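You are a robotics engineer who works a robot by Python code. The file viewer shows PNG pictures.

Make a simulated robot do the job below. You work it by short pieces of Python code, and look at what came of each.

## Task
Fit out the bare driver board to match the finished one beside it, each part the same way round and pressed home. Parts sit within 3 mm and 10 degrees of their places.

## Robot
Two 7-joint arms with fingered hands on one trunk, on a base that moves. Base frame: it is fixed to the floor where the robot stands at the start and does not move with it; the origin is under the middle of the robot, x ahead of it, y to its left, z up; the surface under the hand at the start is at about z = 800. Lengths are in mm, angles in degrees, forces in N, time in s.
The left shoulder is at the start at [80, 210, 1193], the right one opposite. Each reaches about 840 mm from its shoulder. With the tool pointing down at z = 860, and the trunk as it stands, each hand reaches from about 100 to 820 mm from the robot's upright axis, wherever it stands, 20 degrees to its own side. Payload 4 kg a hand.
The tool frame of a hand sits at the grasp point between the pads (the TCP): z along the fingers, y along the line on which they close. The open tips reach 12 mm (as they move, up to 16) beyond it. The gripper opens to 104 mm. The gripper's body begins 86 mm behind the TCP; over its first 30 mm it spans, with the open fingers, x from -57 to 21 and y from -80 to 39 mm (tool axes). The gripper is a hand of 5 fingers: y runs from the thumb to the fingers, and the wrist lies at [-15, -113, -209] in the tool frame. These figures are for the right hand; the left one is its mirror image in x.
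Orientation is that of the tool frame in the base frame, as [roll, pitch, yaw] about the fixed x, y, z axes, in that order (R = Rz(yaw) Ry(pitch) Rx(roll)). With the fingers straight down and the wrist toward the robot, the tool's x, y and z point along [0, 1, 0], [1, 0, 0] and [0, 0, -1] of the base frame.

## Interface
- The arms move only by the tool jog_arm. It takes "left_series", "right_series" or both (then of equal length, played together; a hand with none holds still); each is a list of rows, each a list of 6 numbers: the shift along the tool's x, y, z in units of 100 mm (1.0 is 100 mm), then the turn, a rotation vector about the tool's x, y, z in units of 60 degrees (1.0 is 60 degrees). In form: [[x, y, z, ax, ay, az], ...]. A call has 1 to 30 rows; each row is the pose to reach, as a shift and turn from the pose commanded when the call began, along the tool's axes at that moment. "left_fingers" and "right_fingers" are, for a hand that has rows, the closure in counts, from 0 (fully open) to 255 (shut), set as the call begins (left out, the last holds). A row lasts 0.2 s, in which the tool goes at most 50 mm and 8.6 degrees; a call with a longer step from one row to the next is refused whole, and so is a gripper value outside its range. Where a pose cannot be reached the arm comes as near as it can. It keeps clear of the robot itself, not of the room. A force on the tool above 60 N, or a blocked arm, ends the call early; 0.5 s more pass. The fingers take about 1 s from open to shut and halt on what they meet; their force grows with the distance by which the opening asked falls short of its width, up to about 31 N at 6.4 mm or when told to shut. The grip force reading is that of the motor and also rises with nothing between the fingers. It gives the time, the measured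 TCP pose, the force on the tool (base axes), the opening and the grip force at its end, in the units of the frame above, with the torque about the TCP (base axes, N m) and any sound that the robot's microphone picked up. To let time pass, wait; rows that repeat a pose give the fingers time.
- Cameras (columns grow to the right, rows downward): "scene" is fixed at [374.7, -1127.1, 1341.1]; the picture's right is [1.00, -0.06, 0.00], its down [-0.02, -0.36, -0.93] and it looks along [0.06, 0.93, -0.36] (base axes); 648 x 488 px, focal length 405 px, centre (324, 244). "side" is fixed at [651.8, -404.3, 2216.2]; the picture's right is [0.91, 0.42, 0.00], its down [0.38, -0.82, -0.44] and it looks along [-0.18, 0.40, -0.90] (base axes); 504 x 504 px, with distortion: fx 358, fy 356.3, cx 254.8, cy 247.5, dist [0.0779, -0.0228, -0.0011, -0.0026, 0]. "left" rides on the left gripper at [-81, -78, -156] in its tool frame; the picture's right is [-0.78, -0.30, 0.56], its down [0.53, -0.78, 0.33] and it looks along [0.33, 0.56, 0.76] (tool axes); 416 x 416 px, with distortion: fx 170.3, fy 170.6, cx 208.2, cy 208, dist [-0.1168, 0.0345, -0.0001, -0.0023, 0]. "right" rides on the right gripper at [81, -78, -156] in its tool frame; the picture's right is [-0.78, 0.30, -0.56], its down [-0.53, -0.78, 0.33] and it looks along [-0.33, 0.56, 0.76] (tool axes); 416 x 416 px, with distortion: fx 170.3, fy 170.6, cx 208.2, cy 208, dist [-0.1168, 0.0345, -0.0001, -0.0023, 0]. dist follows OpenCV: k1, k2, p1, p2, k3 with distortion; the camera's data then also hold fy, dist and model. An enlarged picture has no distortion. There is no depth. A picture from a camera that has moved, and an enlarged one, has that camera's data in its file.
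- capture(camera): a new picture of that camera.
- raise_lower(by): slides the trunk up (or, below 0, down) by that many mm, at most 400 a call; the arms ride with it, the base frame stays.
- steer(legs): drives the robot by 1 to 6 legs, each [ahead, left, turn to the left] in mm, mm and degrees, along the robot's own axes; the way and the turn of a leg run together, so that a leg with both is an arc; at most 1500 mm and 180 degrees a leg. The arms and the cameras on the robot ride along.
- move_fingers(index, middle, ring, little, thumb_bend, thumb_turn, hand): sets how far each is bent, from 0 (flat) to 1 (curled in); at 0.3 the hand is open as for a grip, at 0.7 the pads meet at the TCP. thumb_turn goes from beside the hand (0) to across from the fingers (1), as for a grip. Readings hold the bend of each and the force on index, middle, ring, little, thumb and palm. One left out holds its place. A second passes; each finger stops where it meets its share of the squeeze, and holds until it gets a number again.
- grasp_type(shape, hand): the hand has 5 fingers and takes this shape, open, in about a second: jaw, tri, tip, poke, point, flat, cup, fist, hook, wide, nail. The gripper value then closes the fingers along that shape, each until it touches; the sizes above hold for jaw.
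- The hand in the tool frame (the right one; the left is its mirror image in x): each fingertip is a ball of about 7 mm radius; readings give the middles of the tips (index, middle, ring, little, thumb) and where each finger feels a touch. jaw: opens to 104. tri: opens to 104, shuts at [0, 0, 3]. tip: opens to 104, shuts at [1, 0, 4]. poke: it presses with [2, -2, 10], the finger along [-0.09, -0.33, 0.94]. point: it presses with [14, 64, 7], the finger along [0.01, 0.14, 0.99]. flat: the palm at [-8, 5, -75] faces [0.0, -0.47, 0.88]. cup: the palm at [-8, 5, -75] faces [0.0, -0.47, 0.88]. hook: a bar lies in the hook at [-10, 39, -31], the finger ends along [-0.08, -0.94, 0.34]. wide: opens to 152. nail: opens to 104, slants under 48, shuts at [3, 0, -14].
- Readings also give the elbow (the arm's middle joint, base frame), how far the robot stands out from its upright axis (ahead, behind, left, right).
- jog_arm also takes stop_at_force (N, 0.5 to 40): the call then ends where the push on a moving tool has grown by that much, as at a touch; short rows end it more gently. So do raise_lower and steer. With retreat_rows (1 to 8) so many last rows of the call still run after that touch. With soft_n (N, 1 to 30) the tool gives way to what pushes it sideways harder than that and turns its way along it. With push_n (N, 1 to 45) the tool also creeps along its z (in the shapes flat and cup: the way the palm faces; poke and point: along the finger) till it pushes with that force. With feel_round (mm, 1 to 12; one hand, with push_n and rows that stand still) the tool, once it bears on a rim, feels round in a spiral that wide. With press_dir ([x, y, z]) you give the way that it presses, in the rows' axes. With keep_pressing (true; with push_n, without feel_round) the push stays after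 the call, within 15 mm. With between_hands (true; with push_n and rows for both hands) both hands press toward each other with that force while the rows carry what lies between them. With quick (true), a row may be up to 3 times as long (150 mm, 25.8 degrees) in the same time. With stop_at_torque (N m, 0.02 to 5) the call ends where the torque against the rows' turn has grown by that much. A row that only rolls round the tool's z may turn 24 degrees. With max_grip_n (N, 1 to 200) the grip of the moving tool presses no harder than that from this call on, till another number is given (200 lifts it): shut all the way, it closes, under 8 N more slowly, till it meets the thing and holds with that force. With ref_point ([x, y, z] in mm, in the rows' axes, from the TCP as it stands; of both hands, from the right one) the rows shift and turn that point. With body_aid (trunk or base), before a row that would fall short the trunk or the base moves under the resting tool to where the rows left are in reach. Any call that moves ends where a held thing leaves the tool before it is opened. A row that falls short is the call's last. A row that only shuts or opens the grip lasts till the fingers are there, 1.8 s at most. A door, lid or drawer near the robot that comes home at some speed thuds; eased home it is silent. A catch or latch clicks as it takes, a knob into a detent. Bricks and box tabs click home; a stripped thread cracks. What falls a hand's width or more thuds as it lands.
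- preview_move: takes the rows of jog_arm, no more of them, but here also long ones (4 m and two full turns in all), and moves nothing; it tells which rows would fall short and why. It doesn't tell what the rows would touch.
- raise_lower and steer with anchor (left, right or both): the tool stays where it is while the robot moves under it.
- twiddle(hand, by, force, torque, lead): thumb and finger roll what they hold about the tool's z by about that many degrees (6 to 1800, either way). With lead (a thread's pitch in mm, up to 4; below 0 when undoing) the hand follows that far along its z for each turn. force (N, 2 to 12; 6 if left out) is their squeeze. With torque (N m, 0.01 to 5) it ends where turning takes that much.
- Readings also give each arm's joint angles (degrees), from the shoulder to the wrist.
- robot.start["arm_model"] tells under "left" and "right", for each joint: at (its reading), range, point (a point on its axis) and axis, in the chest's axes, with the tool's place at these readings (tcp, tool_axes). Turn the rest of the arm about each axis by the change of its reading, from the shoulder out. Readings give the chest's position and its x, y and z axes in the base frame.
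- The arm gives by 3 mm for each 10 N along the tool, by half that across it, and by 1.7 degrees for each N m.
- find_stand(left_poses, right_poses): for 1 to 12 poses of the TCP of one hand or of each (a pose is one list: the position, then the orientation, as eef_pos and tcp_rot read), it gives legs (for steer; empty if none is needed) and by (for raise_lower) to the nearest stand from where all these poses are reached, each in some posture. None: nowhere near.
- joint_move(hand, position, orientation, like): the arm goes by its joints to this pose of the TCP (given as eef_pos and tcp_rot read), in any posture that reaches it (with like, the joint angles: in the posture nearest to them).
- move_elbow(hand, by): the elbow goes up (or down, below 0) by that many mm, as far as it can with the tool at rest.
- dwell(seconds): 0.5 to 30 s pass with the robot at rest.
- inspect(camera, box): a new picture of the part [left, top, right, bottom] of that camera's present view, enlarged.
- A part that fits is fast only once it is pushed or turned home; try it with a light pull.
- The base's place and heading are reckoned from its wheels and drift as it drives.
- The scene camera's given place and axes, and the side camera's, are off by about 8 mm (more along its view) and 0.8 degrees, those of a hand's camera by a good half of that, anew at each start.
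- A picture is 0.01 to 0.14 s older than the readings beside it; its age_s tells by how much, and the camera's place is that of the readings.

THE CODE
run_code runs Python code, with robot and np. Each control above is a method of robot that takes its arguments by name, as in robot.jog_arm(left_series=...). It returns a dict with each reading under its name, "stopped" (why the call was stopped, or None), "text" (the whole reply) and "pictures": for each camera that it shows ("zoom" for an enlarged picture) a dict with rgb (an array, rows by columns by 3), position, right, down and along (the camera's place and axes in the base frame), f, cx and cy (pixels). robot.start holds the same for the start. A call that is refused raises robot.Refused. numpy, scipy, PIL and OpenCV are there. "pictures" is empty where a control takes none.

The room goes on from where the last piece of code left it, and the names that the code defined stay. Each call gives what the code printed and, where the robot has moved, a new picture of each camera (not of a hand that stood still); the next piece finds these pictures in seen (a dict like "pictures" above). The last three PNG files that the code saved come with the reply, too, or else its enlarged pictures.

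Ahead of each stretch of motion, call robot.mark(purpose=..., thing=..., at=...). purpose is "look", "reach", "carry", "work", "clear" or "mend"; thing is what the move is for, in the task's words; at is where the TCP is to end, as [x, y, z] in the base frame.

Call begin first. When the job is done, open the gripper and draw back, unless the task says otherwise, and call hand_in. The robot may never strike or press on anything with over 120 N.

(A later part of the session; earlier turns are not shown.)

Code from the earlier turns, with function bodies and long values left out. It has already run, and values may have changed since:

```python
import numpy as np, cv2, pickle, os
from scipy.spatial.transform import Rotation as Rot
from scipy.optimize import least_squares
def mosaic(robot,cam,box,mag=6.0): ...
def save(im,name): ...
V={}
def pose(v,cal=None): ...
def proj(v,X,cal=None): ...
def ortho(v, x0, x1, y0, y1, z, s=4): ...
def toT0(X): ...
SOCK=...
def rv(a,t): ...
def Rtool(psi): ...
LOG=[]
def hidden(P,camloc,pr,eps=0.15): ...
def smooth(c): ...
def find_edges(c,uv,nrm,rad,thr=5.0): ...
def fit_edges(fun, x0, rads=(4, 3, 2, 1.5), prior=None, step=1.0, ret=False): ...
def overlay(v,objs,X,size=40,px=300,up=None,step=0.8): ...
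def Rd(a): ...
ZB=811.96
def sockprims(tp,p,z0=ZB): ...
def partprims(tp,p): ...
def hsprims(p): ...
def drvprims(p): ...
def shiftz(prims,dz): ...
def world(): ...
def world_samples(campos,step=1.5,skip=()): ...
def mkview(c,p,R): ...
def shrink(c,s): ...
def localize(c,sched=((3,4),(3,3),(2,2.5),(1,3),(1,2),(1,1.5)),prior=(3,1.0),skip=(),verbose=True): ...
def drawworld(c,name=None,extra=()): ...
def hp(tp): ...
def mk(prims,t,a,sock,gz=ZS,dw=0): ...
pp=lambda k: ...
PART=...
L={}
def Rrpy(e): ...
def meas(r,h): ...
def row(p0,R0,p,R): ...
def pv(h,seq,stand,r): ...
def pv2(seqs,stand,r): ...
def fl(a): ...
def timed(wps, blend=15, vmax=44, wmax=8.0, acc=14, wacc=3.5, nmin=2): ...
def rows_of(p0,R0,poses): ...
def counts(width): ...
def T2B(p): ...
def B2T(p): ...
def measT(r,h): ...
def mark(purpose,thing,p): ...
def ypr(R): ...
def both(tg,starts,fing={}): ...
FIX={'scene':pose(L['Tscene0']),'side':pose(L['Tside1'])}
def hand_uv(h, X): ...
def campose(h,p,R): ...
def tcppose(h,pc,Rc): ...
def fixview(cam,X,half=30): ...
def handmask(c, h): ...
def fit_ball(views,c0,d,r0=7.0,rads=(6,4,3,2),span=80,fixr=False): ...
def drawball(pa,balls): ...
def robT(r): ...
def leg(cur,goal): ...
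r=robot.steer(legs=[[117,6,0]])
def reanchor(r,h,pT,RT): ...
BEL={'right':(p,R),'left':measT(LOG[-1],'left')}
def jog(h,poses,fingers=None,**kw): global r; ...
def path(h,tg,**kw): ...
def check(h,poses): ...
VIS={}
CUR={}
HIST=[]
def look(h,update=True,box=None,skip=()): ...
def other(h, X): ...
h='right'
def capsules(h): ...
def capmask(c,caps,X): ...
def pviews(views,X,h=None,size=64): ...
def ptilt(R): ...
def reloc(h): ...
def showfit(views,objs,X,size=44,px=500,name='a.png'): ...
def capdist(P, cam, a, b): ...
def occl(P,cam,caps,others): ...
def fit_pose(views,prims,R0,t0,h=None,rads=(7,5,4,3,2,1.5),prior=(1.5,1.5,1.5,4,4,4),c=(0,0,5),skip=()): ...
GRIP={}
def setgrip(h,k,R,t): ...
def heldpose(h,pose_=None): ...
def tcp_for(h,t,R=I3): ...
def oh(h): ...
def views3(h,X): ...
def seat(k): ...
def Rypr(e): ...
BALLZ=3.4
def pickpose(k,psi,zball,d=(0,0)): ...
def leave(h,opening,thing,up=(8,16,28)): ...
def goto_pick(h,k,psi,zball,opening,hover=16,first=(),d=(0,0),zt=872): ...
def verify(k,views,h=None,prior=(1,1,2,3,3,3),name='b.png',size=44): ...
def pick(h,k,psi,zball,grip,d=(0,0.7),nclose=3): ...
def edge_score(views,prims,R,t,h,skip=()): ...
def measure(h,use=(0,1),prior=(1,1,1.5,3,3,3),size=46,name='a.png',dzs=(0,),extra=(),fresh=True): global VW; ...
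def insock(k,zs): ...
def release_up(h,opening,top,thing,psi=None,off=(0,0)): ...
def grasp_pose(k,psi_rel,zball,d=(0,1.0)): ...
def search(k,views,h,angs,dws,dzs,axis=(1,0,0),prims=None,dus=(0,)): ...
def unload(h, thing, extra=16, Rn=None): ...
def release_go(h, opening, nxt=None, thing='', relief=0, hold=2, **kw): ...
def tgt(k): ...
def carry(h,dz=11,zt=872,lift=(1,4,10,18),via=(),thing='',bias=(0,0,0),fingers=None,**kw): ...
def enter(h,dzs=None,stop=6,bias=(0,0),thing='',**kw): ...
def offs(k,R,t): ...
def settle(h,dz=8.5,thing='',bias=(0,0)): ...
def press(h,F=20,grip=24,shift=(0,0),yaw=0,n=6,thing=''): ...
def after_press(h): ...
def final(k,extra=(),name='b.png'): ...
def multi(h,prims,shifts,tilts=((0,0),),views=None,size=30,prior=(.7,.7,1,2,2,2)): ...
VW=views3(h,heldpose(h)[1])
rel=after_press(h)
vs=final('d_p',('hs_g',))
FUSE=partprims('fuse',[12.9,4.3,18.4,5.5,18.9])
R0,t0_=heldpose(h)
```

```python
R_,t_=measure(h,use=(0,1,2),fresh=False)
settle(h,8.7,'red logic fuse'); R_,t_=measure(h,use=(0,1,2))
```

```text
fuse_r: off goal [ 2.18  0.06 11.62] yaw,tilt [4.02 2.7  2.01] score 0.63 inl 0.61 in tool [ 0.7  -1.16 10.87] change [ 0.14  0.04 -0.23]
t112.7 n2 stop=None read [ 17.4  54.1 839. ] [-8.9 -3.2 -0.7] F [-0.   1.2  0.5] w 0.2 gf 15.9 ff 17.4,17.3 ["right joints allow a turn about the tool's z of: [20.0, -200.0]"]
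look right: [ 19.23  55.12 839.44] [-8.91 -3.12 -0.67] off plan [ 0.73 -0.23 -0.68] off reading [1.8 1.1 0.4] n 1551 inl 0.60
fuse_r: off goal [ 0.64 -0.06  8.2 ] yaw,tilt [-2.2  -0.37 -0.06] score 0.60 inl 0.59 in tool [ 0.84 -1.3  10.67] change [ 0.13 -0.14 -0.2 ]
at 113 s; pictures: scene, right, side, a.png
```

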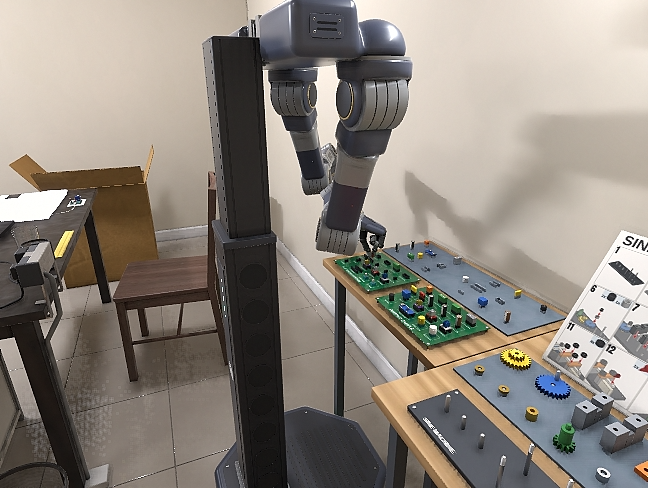

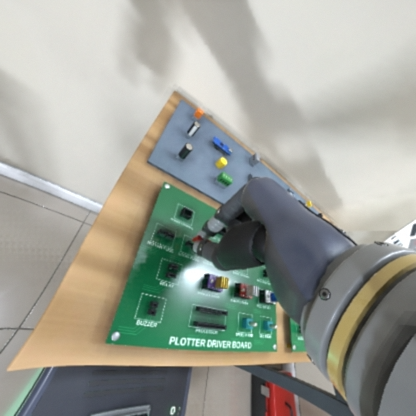

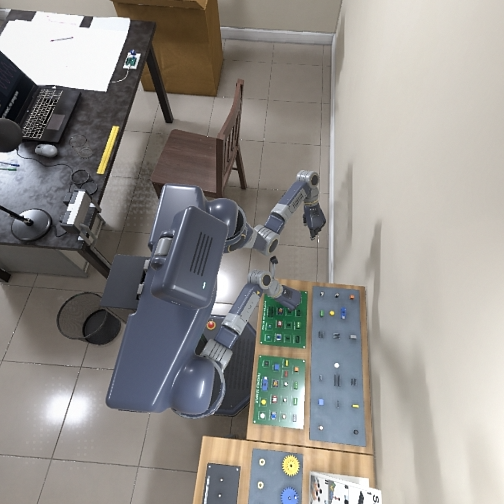

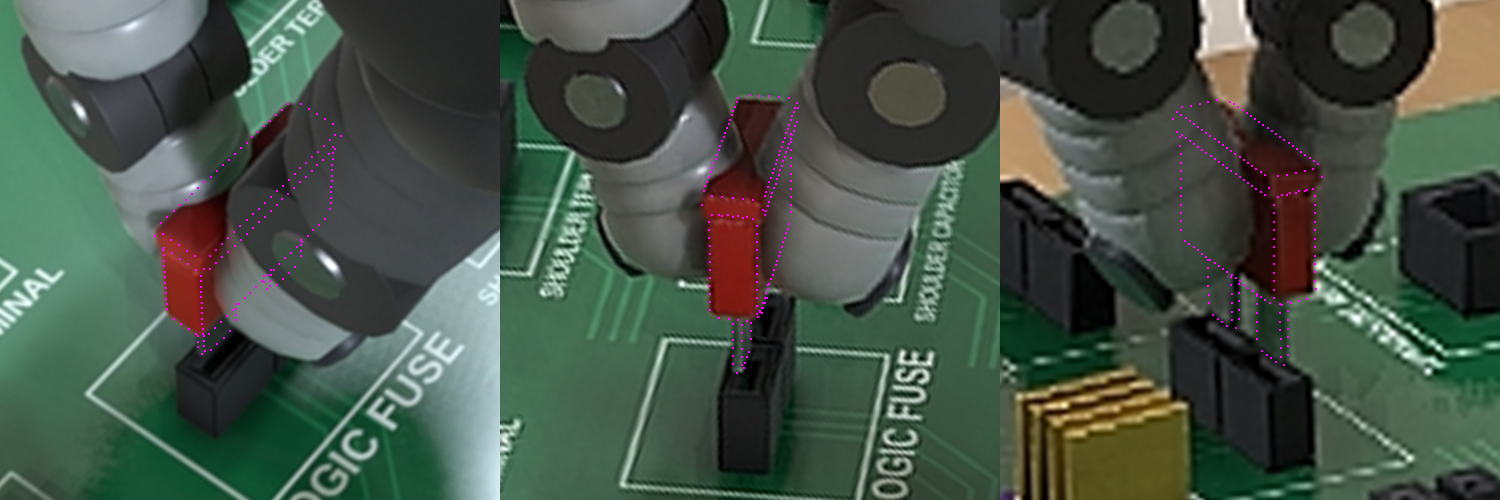

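```python
setgrip(h,'fuse_r',Rd(1.0)@R_,t_)
enter(h,dzs=[7.7,6.2,4.7,3.5],thing='red logic fuse'); R_,t_=measure(h,use=(0,1,2),extra=insock('fuse_r',(4,5,6)))
```

```text
t113.8 n4 stop=None read [ 18.   54.9 837.9] [-7.9 -3.2 -0.2] F [-0.9 -0.9  5.2] w 0.2 gf 16.0 ff 17.1,17.5 ["right joints allow a turn about the tool's z of: [20.0, -200.0]"]
look right: [ 20.09  55.7  834.79] [-7.99 -3.3  -0.15] off plan [1.47 0.57 0.06] off reading [ 2.1  0.8 -3.1] n 1284 inl 0.60
fuse_r: off goal [0.32 2.17 5.87] yaw,tilt [2.11 1.13 1.01] score 0.51 inl 0.55 in tool [ 2.22 -2.58  8.27] change [ 1.38 -1.29 -2.4 ]
at 114 s; pictures: scene, right, side, a.png
```

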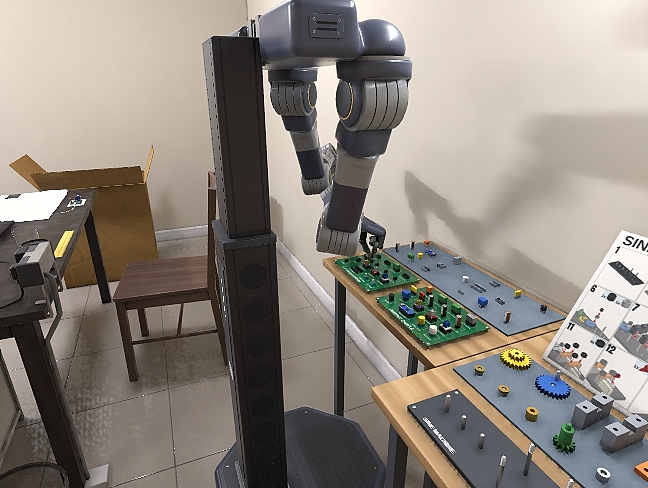

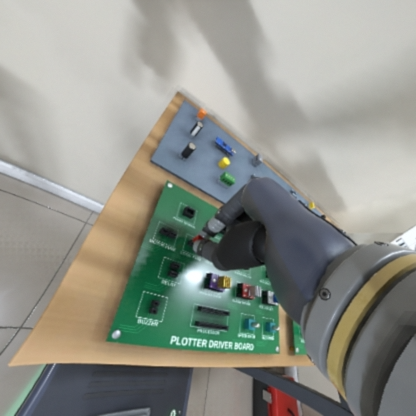

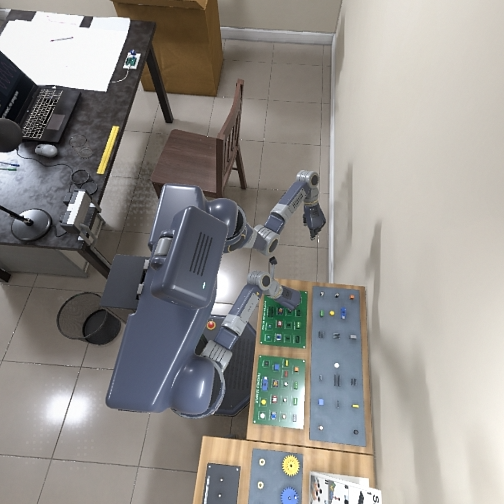

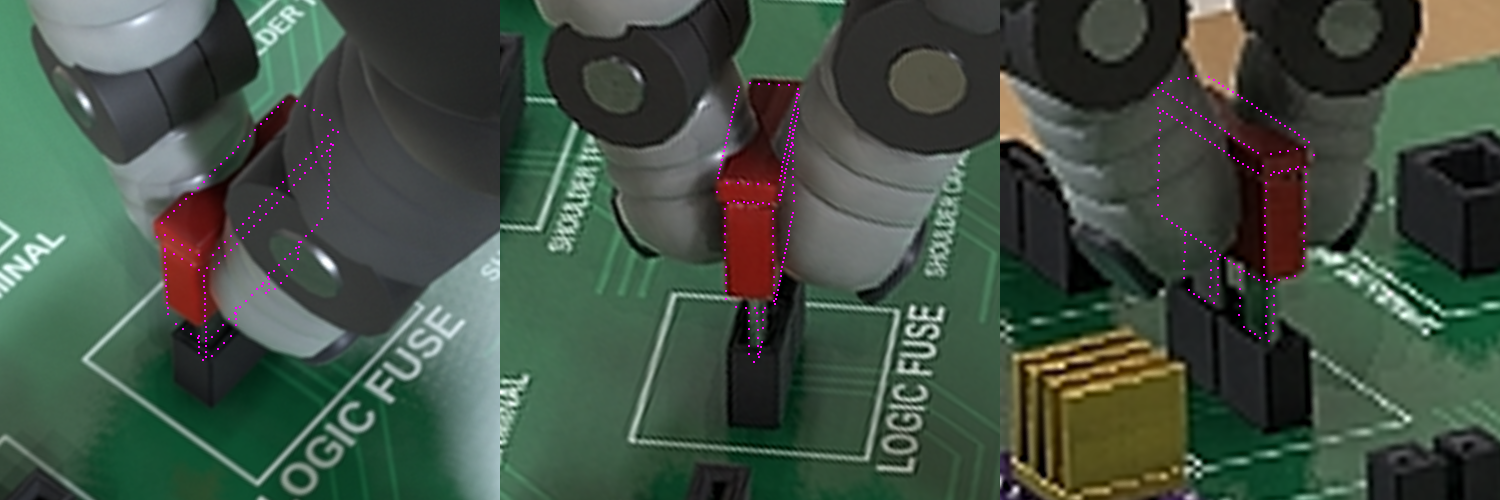

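```python
# silkscreen outlines as thin bright lines: measure them once on a good view
ims=ortho(L['Tleft0'],-90,90,-117,117,ZB,5); im2=ortho(V['close1'],-90,90,-387,-153,ZB,5)
save(np.vstack([ortho(L['Tright0'],-90,90,-117,117,ZB,5)]),'b.png')
drawworld(CUR[h],'a.png')
```

```text
at 114 s; pictures: b.png, a.png
```

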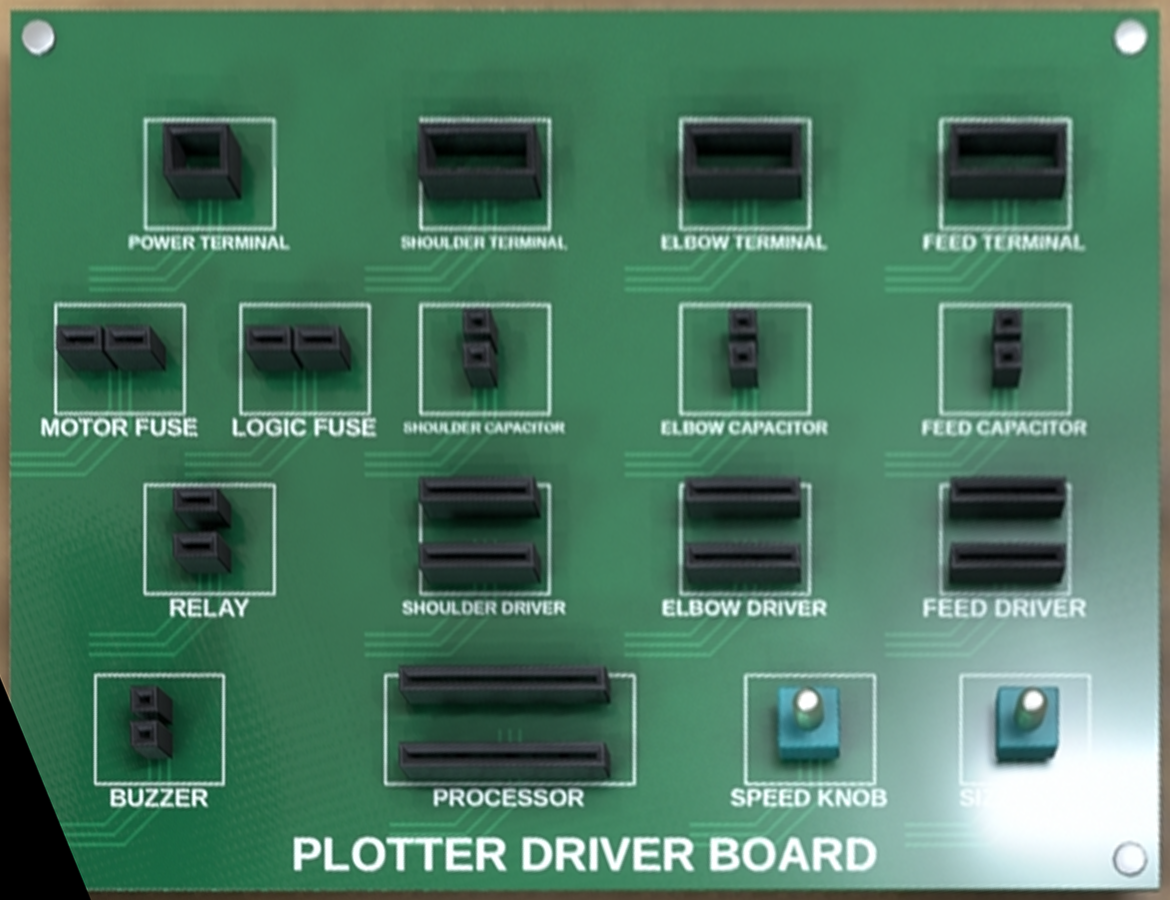

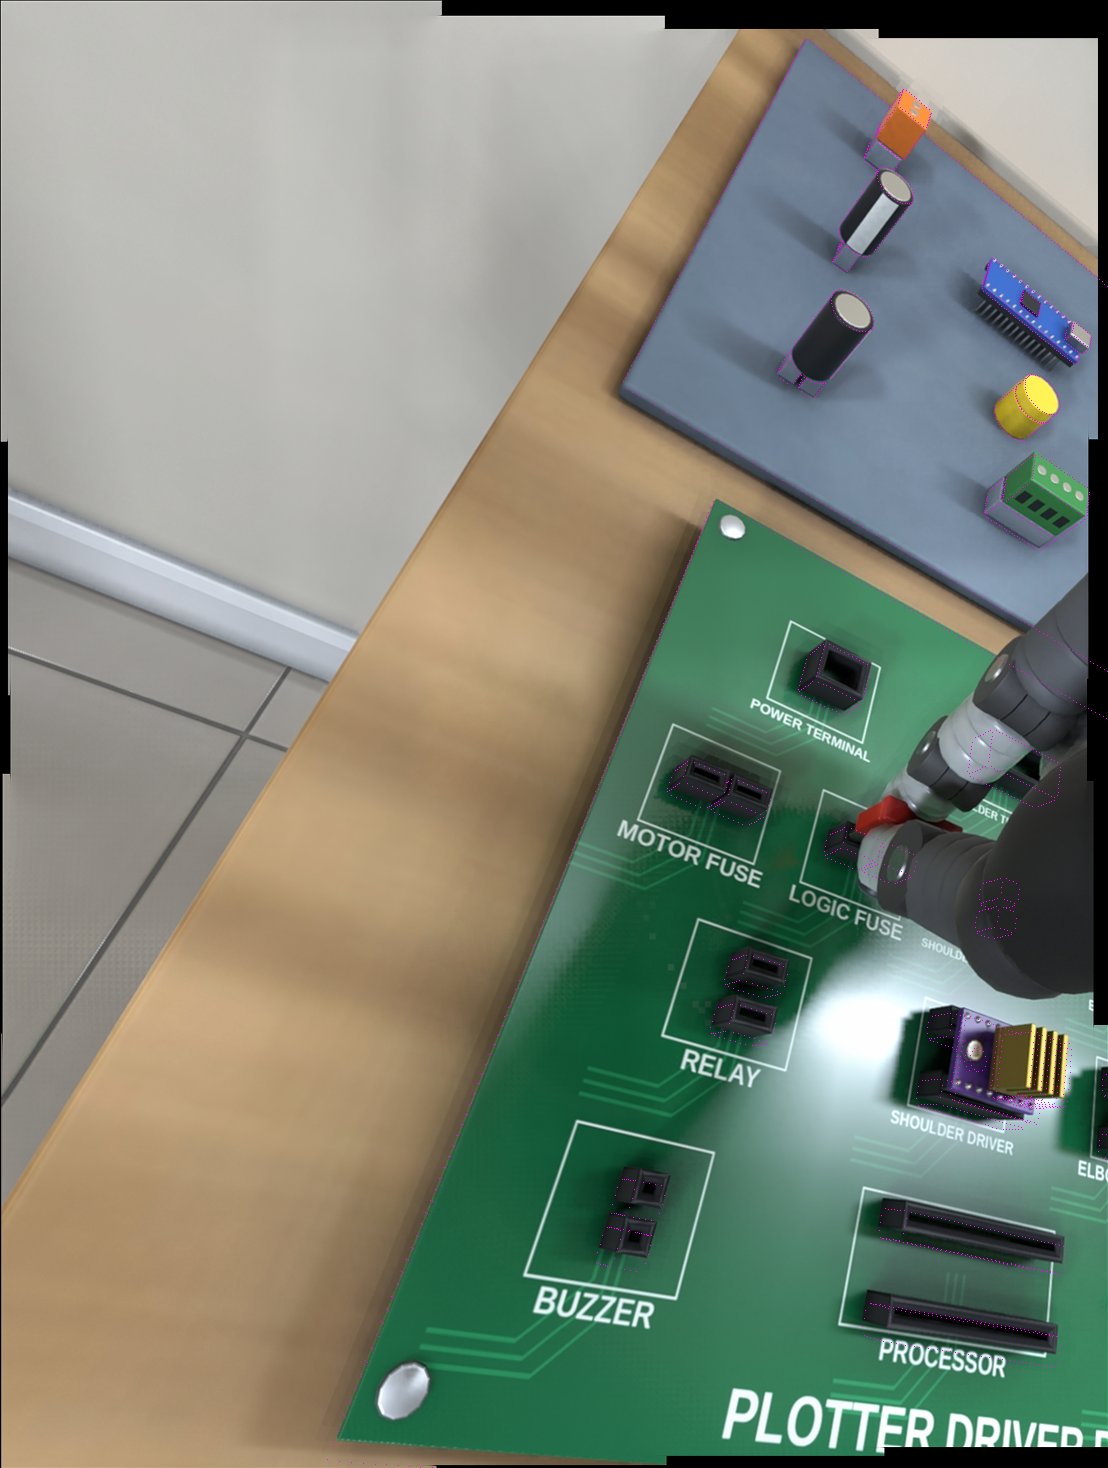

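```python
lib11=r'''
def find_ridges(c,uv,nrm,rad,wpx):
    im=smooth(c); ts=np.arange(-rad-3,rad+3.01,0.25); Q=uv[:,None,:]+ts[None,:,None]*nrm[:,None,:]-0.5; tg=np.stack([-nrm[:,1],nrm[:,0]],1); prof=0
    for s in(-1,0,1):
        Q2=(Q+s*tg[:,None,:]).astype(np.float32); prof=prof+cv2.remap(im[...,0].copy(),Q2[...,0],Q2[...,1],cv2.INTER_CUBIC)/3
    k=int(np.clip(round(wpx*4),6,12)); g=prof[:,k:-k]-np.maximum(prof[:,:-2*k],prof[:,2*k:]); g2=prof[:,k:-k]-0.5*(prof[:,:-2*k]+prof[:,2*k:]); t=ts[k:-k]
    pk=np.zeros_like(g,bool); pk[:,1:-1]=(g2[:,1:-1]>=g2[:,:-2])&(g2[:,1:-1]>=g2[:,2:]); pk&=np.abs(t)[None]<=rad+.5
    sc=np.maximum(g,0)*pk*np.exp(-0.5*(t/(rad*0.8))**2)[None]; i=np.clip(sc.argmax(1),1,g.shape[1]-2); n=np.arange(len(uv))
    a,b,d=g2[n,i-1],g2[n,i],g2[n,i+1]; off=t[i]+0.25*np.clip(0.5*(a-d)/np.minimum(a-2*b+d,-1e-6),-1,1)
    H,W=im.shape[:2]; ok=(sc.max(1)>0)&(g[n,i]>4)&(uv[:,0]>rad+4)&(uv[:,0]<W-rad-4)&(uv[:,1]>rad+4)&(uv[:,1]<H-rad-4)
    if 'mask' in c: ok&=c['mask'][np.clip(uv[:,1].astype(int),0,H-1),np.clip(uv[:,0].astype(int),0,W-1)]>0
    return off,ok,g[n,i]
SILK=dict(du=0.0,dw=0.0,hu=11.0,hw=13.0)
def silk(cam,S=None):
    S=S or SILK; P=[];T=[];E=[]
    for k,(u,w) in SOCK.items():
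        hw=S['hw']+(12 if k=='proc' else 0)
        for w0 in(0,-270):
            for s in(-1,1):
                for a in np.arange(-hw+1.5,hw-1,1.5): P.append((u+S['du']+s*S['hu'],w+w0+a,ZB)); T.append((0,1,0)); E.append((s,0))
                for a in np.arange(-9.5,10,1.5): P.append((u+a,w+w0+S['dw']+s*hw,ZB)); T.append((1,0,0)); E.append((0,s))
    P=np.array(P,float); T=np.array(T,float); E=np.array(E); ok=np.ones(len(P),bool)
    for prims,R,t,nm in world():
        if nm=='edge': continue
        sel=np.where(np.hypot(P[:,0]-t[0],P[:,1]-t[1])<90)[0]
        if len(sel):
            for pr in prims: ok[sel[hidden((P[sel]-t)@R,R.T@(cam-t),pr,eps=-0.8)]]=False
    return P[ok],T[ok],E[ok]
def localize(c,sched=((3,4),(3,3),(2,2.5),(1,3),(1,2),(1,1.5)),prior=(3,1.0),skip=(),verbose=True,starts=((0,0,0),)):
    p0,R0=pose(c); P,Tg,ids=world_samples(p0,skip=skip); Ps,Ts,_=silk(p0); isr=np.r_[np.zeros(len(P),bool),np.ones(len(Ps),bool)]; P=np.vstack([P,Ps]); Tg=np.vstack([Tg,Ts])
    m=((P-p0)@R0)[:,2]>40; P,Tg,isr=P[m],Tg[m],isr[m]; lv={}; best=None
    def ps(x): return p0+x[:3],Rot.from_rotvec(np.radians(x[3:])).as_matrix()@R0
    for st0 in starts:
        x=np.r_[st0,0,0,0].astype(float)
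        for s,rad in sched:
            if s not in lv: lv[s]=shrink(c,s); smooth(lv[s])
            cc=mkview(lv[s],*ps(x)); uv=proj(cc,P); H,W=cc['rgb'].shape[:2]; m=(uv[:,0]>0)&(uv[:,0]<W)&(uv[:,1]>0)&(uv[:,1]<H); Pm=P[m]; uv=uv[m]; ir=isr[m]
            d=proj(cc,Pm+Tg[m]*0.1)-uv; d/=np.linalg.norm(d,axis=1)[:,None]+1e-9; n=np.stack([-d[:,1],d[:,0]],1)
            off,ok,st=find_edges(cc,uv,n,rad)
            if ir.any(): off[ir],ok[ir],st[ir]=find_ridges(cc,uv[ir],n[ir],rad,3.0/s)
            w=np.sqrt(np.minimum(st/20,1).clip(0))*np.where(ir,1.4,1)
            Pm,q,n,w=Pm[ok],(uv+off[:,None]*n)[ok],n[ok],w[ok]
            def res(x):
                p,R=ps(x); z=(Pm-p)@R; u=z[:,:2]/z[:,2:]*cc['f']+[cc['cx'],cc['cy']]
                r=((u-q)*n).sum(1); fs=max(0.5,rad/4); r=np.sign(r)*fs*np.sqrt(np.log1p((r/fs)**2))*w
                return np.r_[r,x[:3]/prior[0],x[3:]/prior[1]]
            sol=least_squares(res,x,max_nfev=20); x=sol.x
        sc=np.sum((np.abs(sol.fun[:-6]/w)<0.45)*w)
        if best is None or sc>best[0]: best=(sc,x,sol,len(Pm),w)
    sc,x,sol,n,w=best
    out=mkview(lv.get(1,c),*ps(x)); out['rms']=np.sqrt(np.mean(sol.fun**2)); out['n']=n; out['inl']=np.mean(np.abs(sol.fun[:-6]/w)<0.45); out['dx']=x
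    if verbose: print('loc d',x.round(2),'n',n,'rms %.2f inl %.2f'%(out['rms'],out['inl']))
    return out
def look(h,update=True,box=None,skip=()):
    box=box or ([45,100,260,375] if h=='right' else [156,100,371,375])
    p,R=measT(LOG[-1],h); pb,Rb=BEL[h]; p=p+ROFF[h]
    c=mosaic(robot,h,box); c=handmask(mkview(c,*campose(h,p,R)),h)
    v=localize(c,sched=((6,4),(4,4),(3,3),(2,2.5),(1,3),(1,2),(1,1.5)),prior=(2,0.3),skip=skip,verbose=False,starts=((0,0,0),(0,0,1.5),(0,0,-1.5)))
    pv,Rv=tcppose(h,*pose(v)); VIS[h]=(pv,Rv); CUR[h]=v; HIST.append((h,len(LOG)-1,pv,Rv,pb,Rb))
    print(f"look {h}: {pv.round(2)} {ypr(Rv).round(2)} off plan {(pv-pb).round(2)} off reading {(pv-p).round(1)} n {v['n']} inl {v['inl']:.2f}")
    if update: BEL[h]=(pv,Rv)
    return v
'''
exec(lib11); open('/workdir/lib11.py','w').write(lib11)
ROFF={'right':np.array([0.5,1.0,-0.2]),'left':np.array([2.5,0.5,-1.0])}
for v in(L['Tleft0'],L['Tright0'],V['close1'],VW[1]):
    Ps,Ts,E=silk(pose(v)[0]); uv=proj(v,Ps); H_,W_=v['rgb'].shape[:2]; m=(uv[:,0]>8)&(uv[:,0]<W_-8)&(uv[:,1]>8)&(uv[:,1]<H_-8); Ps,Ts,E,uv=Ps[m],Ts[m],E[m],uv[m]
    d=proj(v,Ps+Ts*.1)-uv; d/=np.linalg.norm(d,axis=1)[:,None]; n=np.stack([-d[:,1],d[:,0]],1); off,ok,st=find_ridges(v,uv,n,4,3)
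    N=np.c_[np.abs(E),np.zeros(len(E))]; k=((proj(v,Ps+N*.1)-uv)*n).sum(1)/.1; mm=off/k
    print([round(float(np.median(mm[ok&(E[:,0]==a)&(E[:,1]==b)])),2) for a,b in((1,0),(-1,0),(0,1),(0,-1))],ok.mean().round(2))
```

```text
[-0.17, 0.15, -0.21, 0.04] 0.84
[-0.04, 0.19, -0.2, 0.1] 0.78
[-0.18, 0.08, -0.22, 0.05] 0.97
[-0.14, 0.09, -0.51, -0.27] 0.6
at 114 s; pictures: none, as the robot has not moved
```

```python
SILK=dict(du=-0.0,dw=-0.07,hu=10.87,hw=12.86)
look(h,update=False); GRIP[h]=('fuse_r',GRIP[h][1],np.array([0.84,-1.3,10.67]))
R_,t_=measure(h,use=(0,1,2),extra=insock('fuse_r',(4,5,6,7)),dzs=(0,1))
```

```text
look right: [ 18.27  56.12 836.18] [-8.   -3.21 -0.13] off plan [-0.35  0.99  1.45] off reading [-0.2  0.2 -1.5] n 2368 inl 0.62
fuse_r: off goal [0.03 0.55 5.55] yaw,tilt [-1.29 -1.68  0.26] score 0.64 inl 0.66 in tool [ 0.42 -0.87 10.1 ] change [-0.42  0.43 -0.57]
at 114 s; pictures: a.png
```

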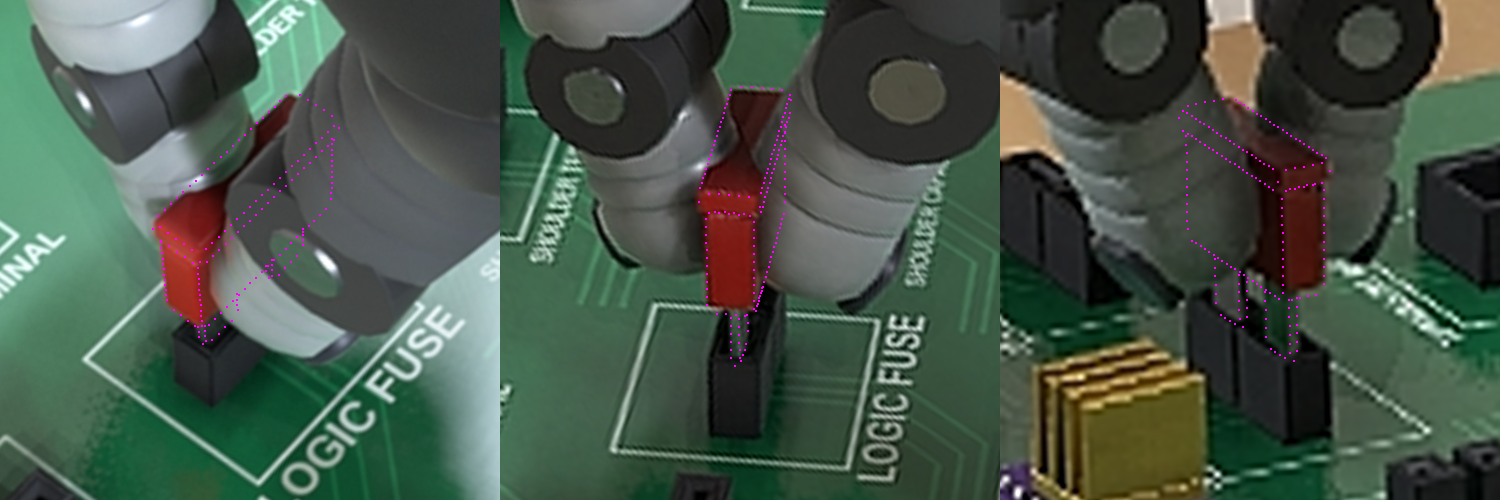

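```python
press(h,18,24,(-0.3,-1.4),0,n=7,thing='red logic fuse'); print(r['right_fingertips']); R_,t_=measure(h,use=(0,1,2),extra=insock('fuse_r',(-.5,1.5,3)),dzs=(0,2))
```

```text
t115.3 n7 stop=None read [ 16.3  55.2 828.9] [-8.  -3.4  0.2] F [-1.  -0.9 16.9] w 0.2 gf 23.8 ff 26.4,28.0 ["right joints allow a turn about the tool's z of: [30.0, -190.0]", 'heard: snap']
look right: [ 17.77  56.35 828.63] [-7.99 -3.51  0.24] off plan [-0.55  2.63 -6.09] off reading [ 1.   0.2 -0.1] n 2247 inl 0.63
[[0.9, 4.7, 4.7], [-9.2, -1.4, -57.4], [-24.7, -5.0, -66.1], [-36.6, -5.9, -70.6], [0.6, -6.6, 3.0]]
fuse_r: off goal [ 0.09  0.25 -0.5 ] yaw,tilt [-0.85 -0.1  -0.13] score 0.64 inl 0.68 in tool [-0.09 -0.2   8.64] change [-0.51  0.67 -1.46]
at 115 s; pictures: scene, right, side, a.png
```

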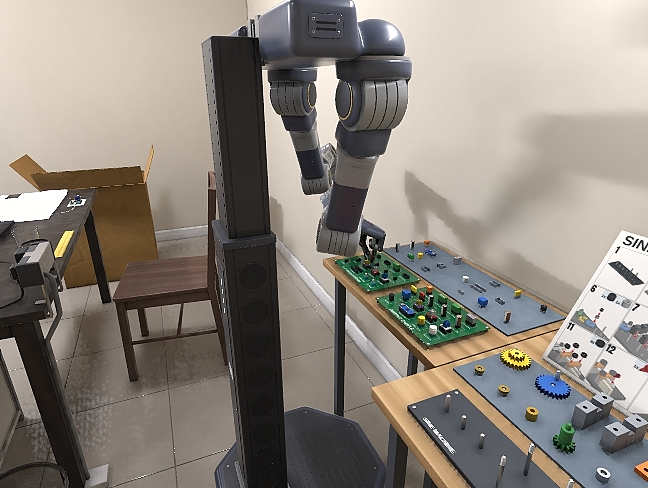

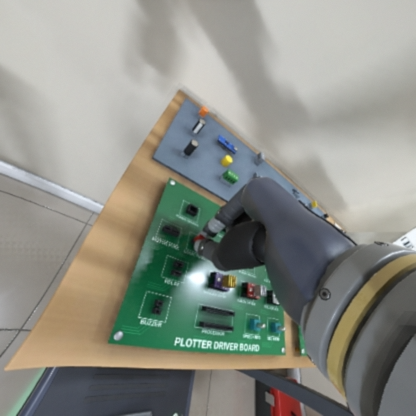

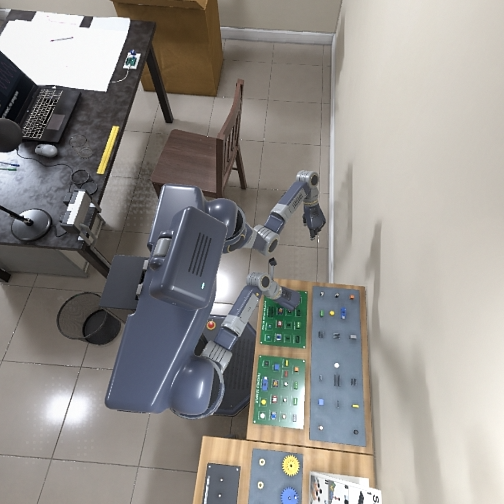

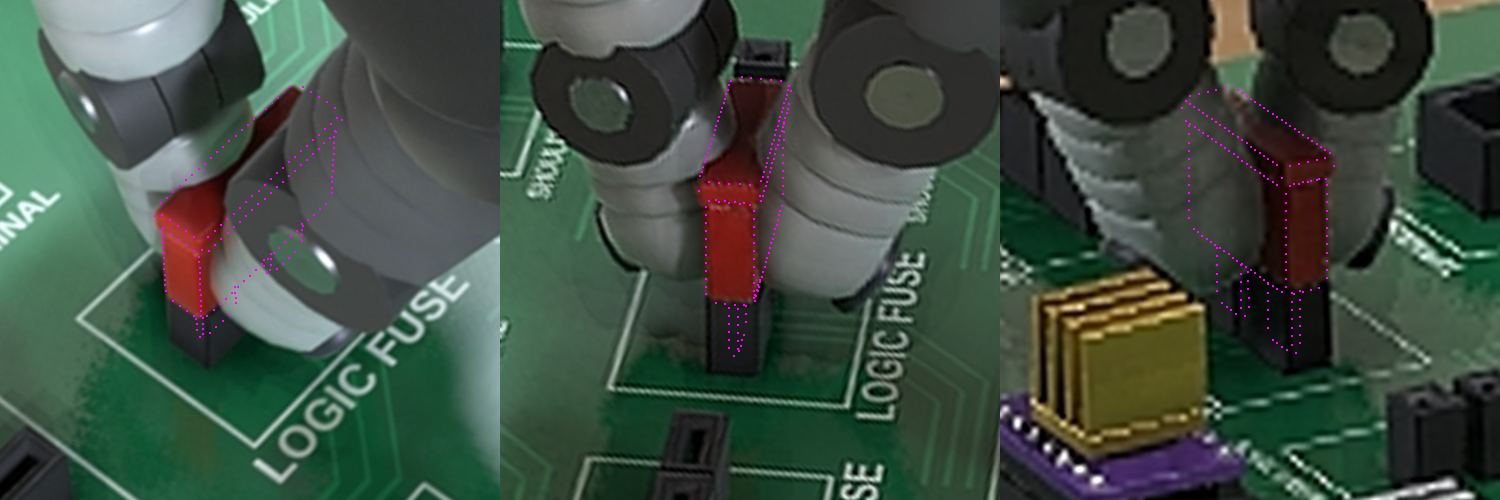

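```python
def Rlean(psi,lean): return Rtool(psi)@rv([0,1,0],np.radians(lean))
def pickpose(k,psi,zball,d=(0,0),lean=0):
    P=PART[k]; R=Rlean(psi,lean); return P['t']+[0,0,zball]+R@np.array([d[0],d[1],-BALLZ]),R
seat('fuse_r')
for lean in(-12,):
    pg,Rg=pickpose('fuse_y',84,8,(0,1),lean); print('wrist',(pg+Rg@[-15,-113,-209]).round(0),'knuckle',(pg+Rg@[-58,30,-50]).round(0),'cam',(pg+Rg@[81,-78,-156]).round(0))
    Rp=Rd(-92)@Rg; pp_=np.array([18,95,832.]); print('place cam',(pp_+Rp@[81,-78,-156]).round(0))
    seq=[(BEL[h][0]+[0,0,40],BEL[h][1]),(pg+[0,0,40],Rg),(pg,Rg),(pg+[0,0,40],Rg),(pp_+[0,0,40],Rp),(pp_,Rp),(pp_-[0,0,12],Rp)]
    print(robot.preview_move(right_series=rows_of(*BEL[h],seq))['text'])
print(B2T(r['left_elbow']).round(0),B2T(r['right_elbow']).round(0))
```

```text
wrist [ 224. -403. 1033.] knuckle [ 314. -269.  887.] cam [ 145. -360.  961.]
place cam [-44. 216. 968.]
right hand would fall short: row 5, 6, 7 (row 5: the arm would meet the other arm; short by 25.0 mm and 5.0 degrees; the last pose is in reach with the trunk moved by 50.0 mm; with body_aid the robot looks for a place from which the rows are in reach)
right fingertips at the last pose, as now bent (base frame): [[591.0, 72.0, 800.0], [584.0, 74.0, 863.0], [583.0, 60.0, 875.0], [584.0, 49.0, 882.0], [580.0, 71.0, 802.0]]
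[-110.  207. 1057.] [-227. -222. 1031.]
at 115 s; pictures: scene, side
```

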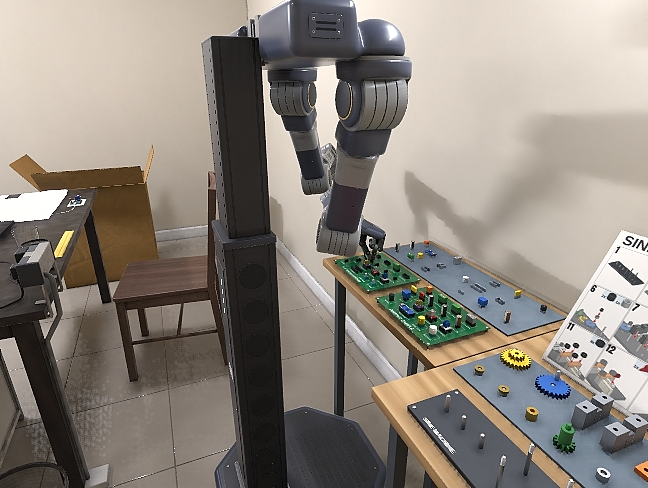

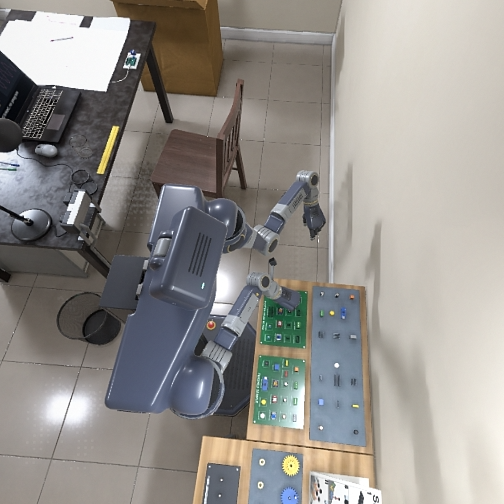

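```python
for park in[(76,400,878,-65),(60,420,878,-65),(90,420,900,-65),(60,400,900,-72)]:
    ls=rows_of(*BEL['left'],[(np.array(park[:3],float),Rtool(park[3]))]*len(seq))
    print(park,robot.preview_move(right_series=rows_of(*BEL[h],seq),left_series=ls)['text'].split('\n')[0][:150])
```

```text
(76, 400, 878, -65) every row is in reach
(60, 420, 878, -65) every row is in reach
(90, 420, 900, -65) every row is in reach
(60, 400, 900, -72) every row is in reach
at 115 s; pictures: scene, side
```

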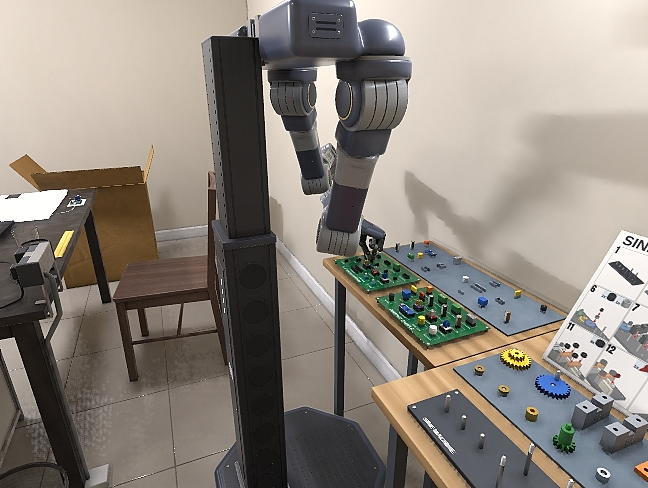

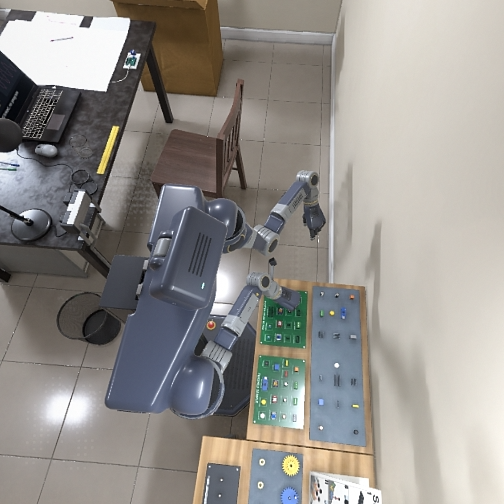

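```python
import inspect
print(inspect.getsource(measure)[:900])
def goto_pick(h,k,psi,zball,opening,hover=16,first=(),d=(0,0),zt=872,lean=0,via=()):
    pg,Rg=pickpose(k,psi,zball,d,lean); pg=pg+[0,0,hover]; p,R=(first[-1] if len(first) else BEL[h])
    dv=pg-p; dv[2]=0; dv/=np.linalg.norm(dv)
    a=np.r_[p[:2]+dv[:2]*12,max(zt,p[2])]; b=np.r_[pg[:2]-dv[:2]*12,zt]
    ps=list(first)+timed([(p,R),(a,R)]+list(via)+[(b,Rg),(pg+[0,0,8],Rg),(pg,Rg)]); check(h,ps); return ps
def pick(h,k,psi,zball,grip,d=(0,0.7),nclose=3,lean=0):
    pg,Rg=pickpose(k,psi,zball,d,lean); p,R=BEL[h]
    ps=timed([(p,R),(np.r_[pg[:2],p[2]-3],Rg),(pg,Rg)],blend=3,acc=5,nmin=3)
    jog(h,ps); look(h)
    jog(h,[(pg,Rg)]*nclose,fingers=255,max_grip_n=grip); look(h,update=False)
    P=PART[k]; P['state']='held'; setgrip(h,k,P['R'],P['t']); print(r[h+'_fingertips'][0],r[h+'_fingertips'][4])
h='right'
print(BEL['right'][0],ypr(BEL['right'][1]),VIS['right'][0],ypr(VIS['right'][1]),BEL['left'][0],ypr(BEL['left'][1]))
B0=BEL[h]; rel=after_press(h); p,R=BEL[h]
first=[(p+[0,0,rel],R)]*3+[(p+[0,0,rel+a],R) for a in(4,12,24)]
ps=goto_pick(h,'fuse_y',84,8,20,hover=17,first=first,lean=-12)
print(len(ps)); BEL[h]=B0
for q in ps: print(q[0].round(1),ypr(q[1]).round(1))
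```

```text
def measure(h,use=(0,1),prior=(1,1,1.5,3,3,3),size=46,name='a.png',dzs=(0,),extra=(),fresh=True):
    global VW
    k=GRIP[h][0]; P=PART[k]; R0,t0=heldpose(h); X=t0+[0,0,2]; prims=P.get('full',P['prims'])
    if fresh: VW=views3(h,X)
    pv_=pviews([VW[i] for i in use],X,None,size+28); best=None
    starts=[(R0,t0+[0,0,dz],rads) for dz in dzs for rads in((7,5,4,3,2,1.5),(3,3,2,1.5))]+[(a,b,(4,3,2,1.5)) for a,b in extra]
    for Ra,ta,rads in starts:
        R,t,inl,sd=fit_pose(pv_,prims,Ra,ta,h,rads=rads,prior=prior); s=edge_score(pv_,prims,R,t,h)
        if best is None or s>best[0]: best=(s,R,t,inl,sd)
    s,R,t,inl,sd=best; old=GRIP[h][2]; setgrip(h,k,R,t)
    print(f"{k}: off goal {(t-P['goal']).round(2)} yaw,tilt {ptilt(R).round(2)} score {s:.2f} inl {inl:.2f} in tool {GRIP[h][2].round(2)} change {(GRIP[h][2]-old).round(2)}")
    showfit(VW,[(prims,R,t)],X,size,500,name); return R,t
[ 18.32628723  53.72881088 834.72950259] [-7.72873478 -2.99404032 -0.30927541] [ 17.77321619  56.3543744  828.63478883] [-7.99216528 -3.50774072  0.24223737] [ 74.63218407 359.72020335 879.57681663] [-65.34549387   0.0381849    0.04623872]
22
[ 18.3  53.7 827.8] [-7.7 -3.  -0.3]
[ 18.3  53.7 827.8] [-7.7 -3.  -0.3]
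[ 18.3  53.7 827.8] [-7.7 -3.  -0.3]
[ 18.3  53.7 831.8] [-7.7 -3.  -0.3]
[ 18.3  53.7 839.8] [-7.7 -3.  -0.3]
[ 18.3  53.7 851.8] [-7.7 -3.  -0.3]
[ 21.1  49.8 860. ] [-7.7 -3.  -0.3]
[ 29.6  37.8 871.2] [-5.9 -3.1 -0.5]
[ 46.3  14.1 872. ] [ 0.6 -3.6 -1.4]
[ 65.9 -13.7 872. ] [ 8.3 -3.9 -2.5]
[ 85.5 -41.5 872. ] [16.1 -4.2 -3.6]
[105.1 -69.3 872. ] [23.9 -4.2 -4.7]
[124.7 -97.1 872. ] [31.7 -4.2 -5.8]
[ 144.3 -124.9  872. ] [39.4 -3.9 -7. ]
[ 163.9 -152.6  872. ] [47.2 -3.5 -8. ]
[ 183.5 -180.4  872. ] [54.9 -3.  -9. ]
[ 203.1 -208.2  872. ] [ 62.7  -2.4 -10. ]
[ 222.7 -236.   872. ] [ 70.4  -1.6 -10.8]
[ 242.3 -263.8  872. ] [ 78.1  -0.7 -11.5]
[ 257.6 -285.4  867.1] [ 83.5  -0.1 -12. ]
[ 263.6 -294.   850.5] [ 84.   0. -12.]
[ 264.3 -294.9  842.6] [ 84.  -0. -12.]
at 115 s; pictures: scene, side
```

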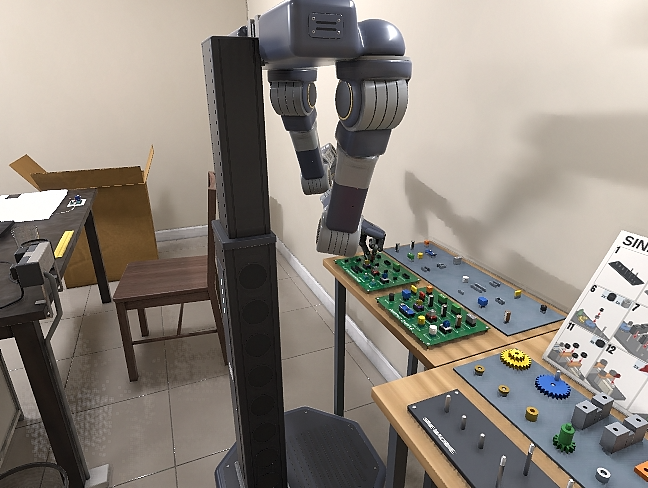

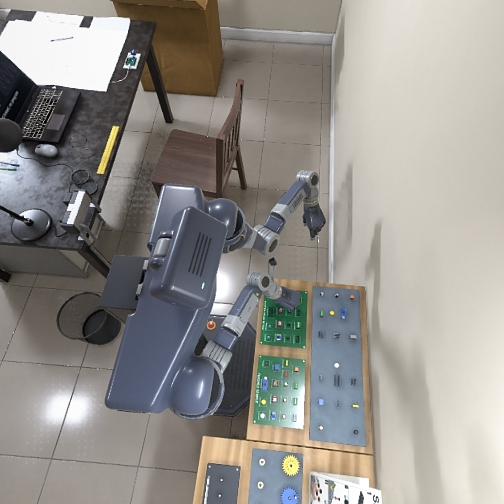

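```python
def side_rows(h,target,n,start=0,dur=8):
    ps=timed([BEL[h],target],nmin=dur); ps=[BEL[h]]*start+ps; ps+= [ps[-1]]*(n-len(ps)); return ps
def refix(h,target):
    # the resting hand has moved: find its camera again
    p,R=measT(LOG[-1],h); p=p+ROFF[h]; box=[150,10,330,190] if h=='left' else RBOX
    c=handmask(mkview(mosaic(robot,h,box),*campose(h,p,R)),h)
    v=localize(c,sched=((6,4),(4,4),(3,3),(2,2.5),(1,3),(1,2),(1,1.5)),prior=(3,0.5),starts=((0,0,0),(0,0,2),(0,0,-2),(2,0,0),(-2,0,0),(0,2,0),(0,-2,0)))
    FIX[h]=pose(v); BEL[h]=tcppose(h,*FIX[h]); print('refix',BEL[h][0].round(2),ypr(BEL[h][1]).round(2),'reading',(p-ROFF[h]).round(1)); return v
rel=after_press(h); p,R=BEL[h]
first=[(p+[0,0,rel],R)]*3+[(p+[0,0,rel+a],R) for a in(4,12,24)]
ps=goto_pick(h,'fuse_y',84,8,20,hover=17,first=first,lean=-12)
lt=(np.array([76,400,878.]),Rtool(-65)); pl=side_rows('left',lt,len(ps),start=6,dur=6)
mark('reach','yellow fuse',ps[-1][0])
jog(h,ps,fingers=counts(20),left_series=rows_of(*BEL['left'],pl)); BEL['left']=lt
look(h); vl=refix('left',lt)
g=PART['fuse_y']['t']
vs=[CUR[h],fixview('scene',g),fixview('side',g)]
verify('fuse_y',vs[:2],h,name='a.png'); vs=final('fuse_r')
```

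```text
t120.7 n22 stop=None read [ 262.1 -296.   840.5] [ 83.6  -0.2 -12.2] F [ 1.  -0.4  0.4] w 19.3 gf 0.0 ff 0.0,0.0 ["left joints allow a turn about the tool's z of: [70.0, -290.0]", "right joints allow a turn about the tool's z of: [120.0, -90.0]"]
look right: [ 262.08 -296.76  840.49] [ 83.67  -0.02 -12.2 ] off plan [-2.22 -1.84 -2.13] off reading [-0.5 -1.7  0.2] n 1255 inl 0.69
loc d [-0.58  0.04  0.85  0.12  0.07 -0.29] n 6317 rms 0.35 inl 0.76
refix [ 75.76 400.37 878.26] [-64.82  -0.06  -0.11] reading [ 74.2 400.  878.6]
fuse_y: moved [-0.06  0.01 -0.71] yaw,tilt [89.37 -0.74  0.25] inl 0.77 sd [0.13 0.08 0.13 0.52 0.42 0.25]
fuse_r: moved [-0.03  0.15 -0.52] yaw,tilt [-0.22 -0.63  0.27] inl 0.70 sd [0.04 0.11 0.06 0.4  0.45 0.25]
at 121 s; pictures: scene, right, left, side, a.png, b.png
```

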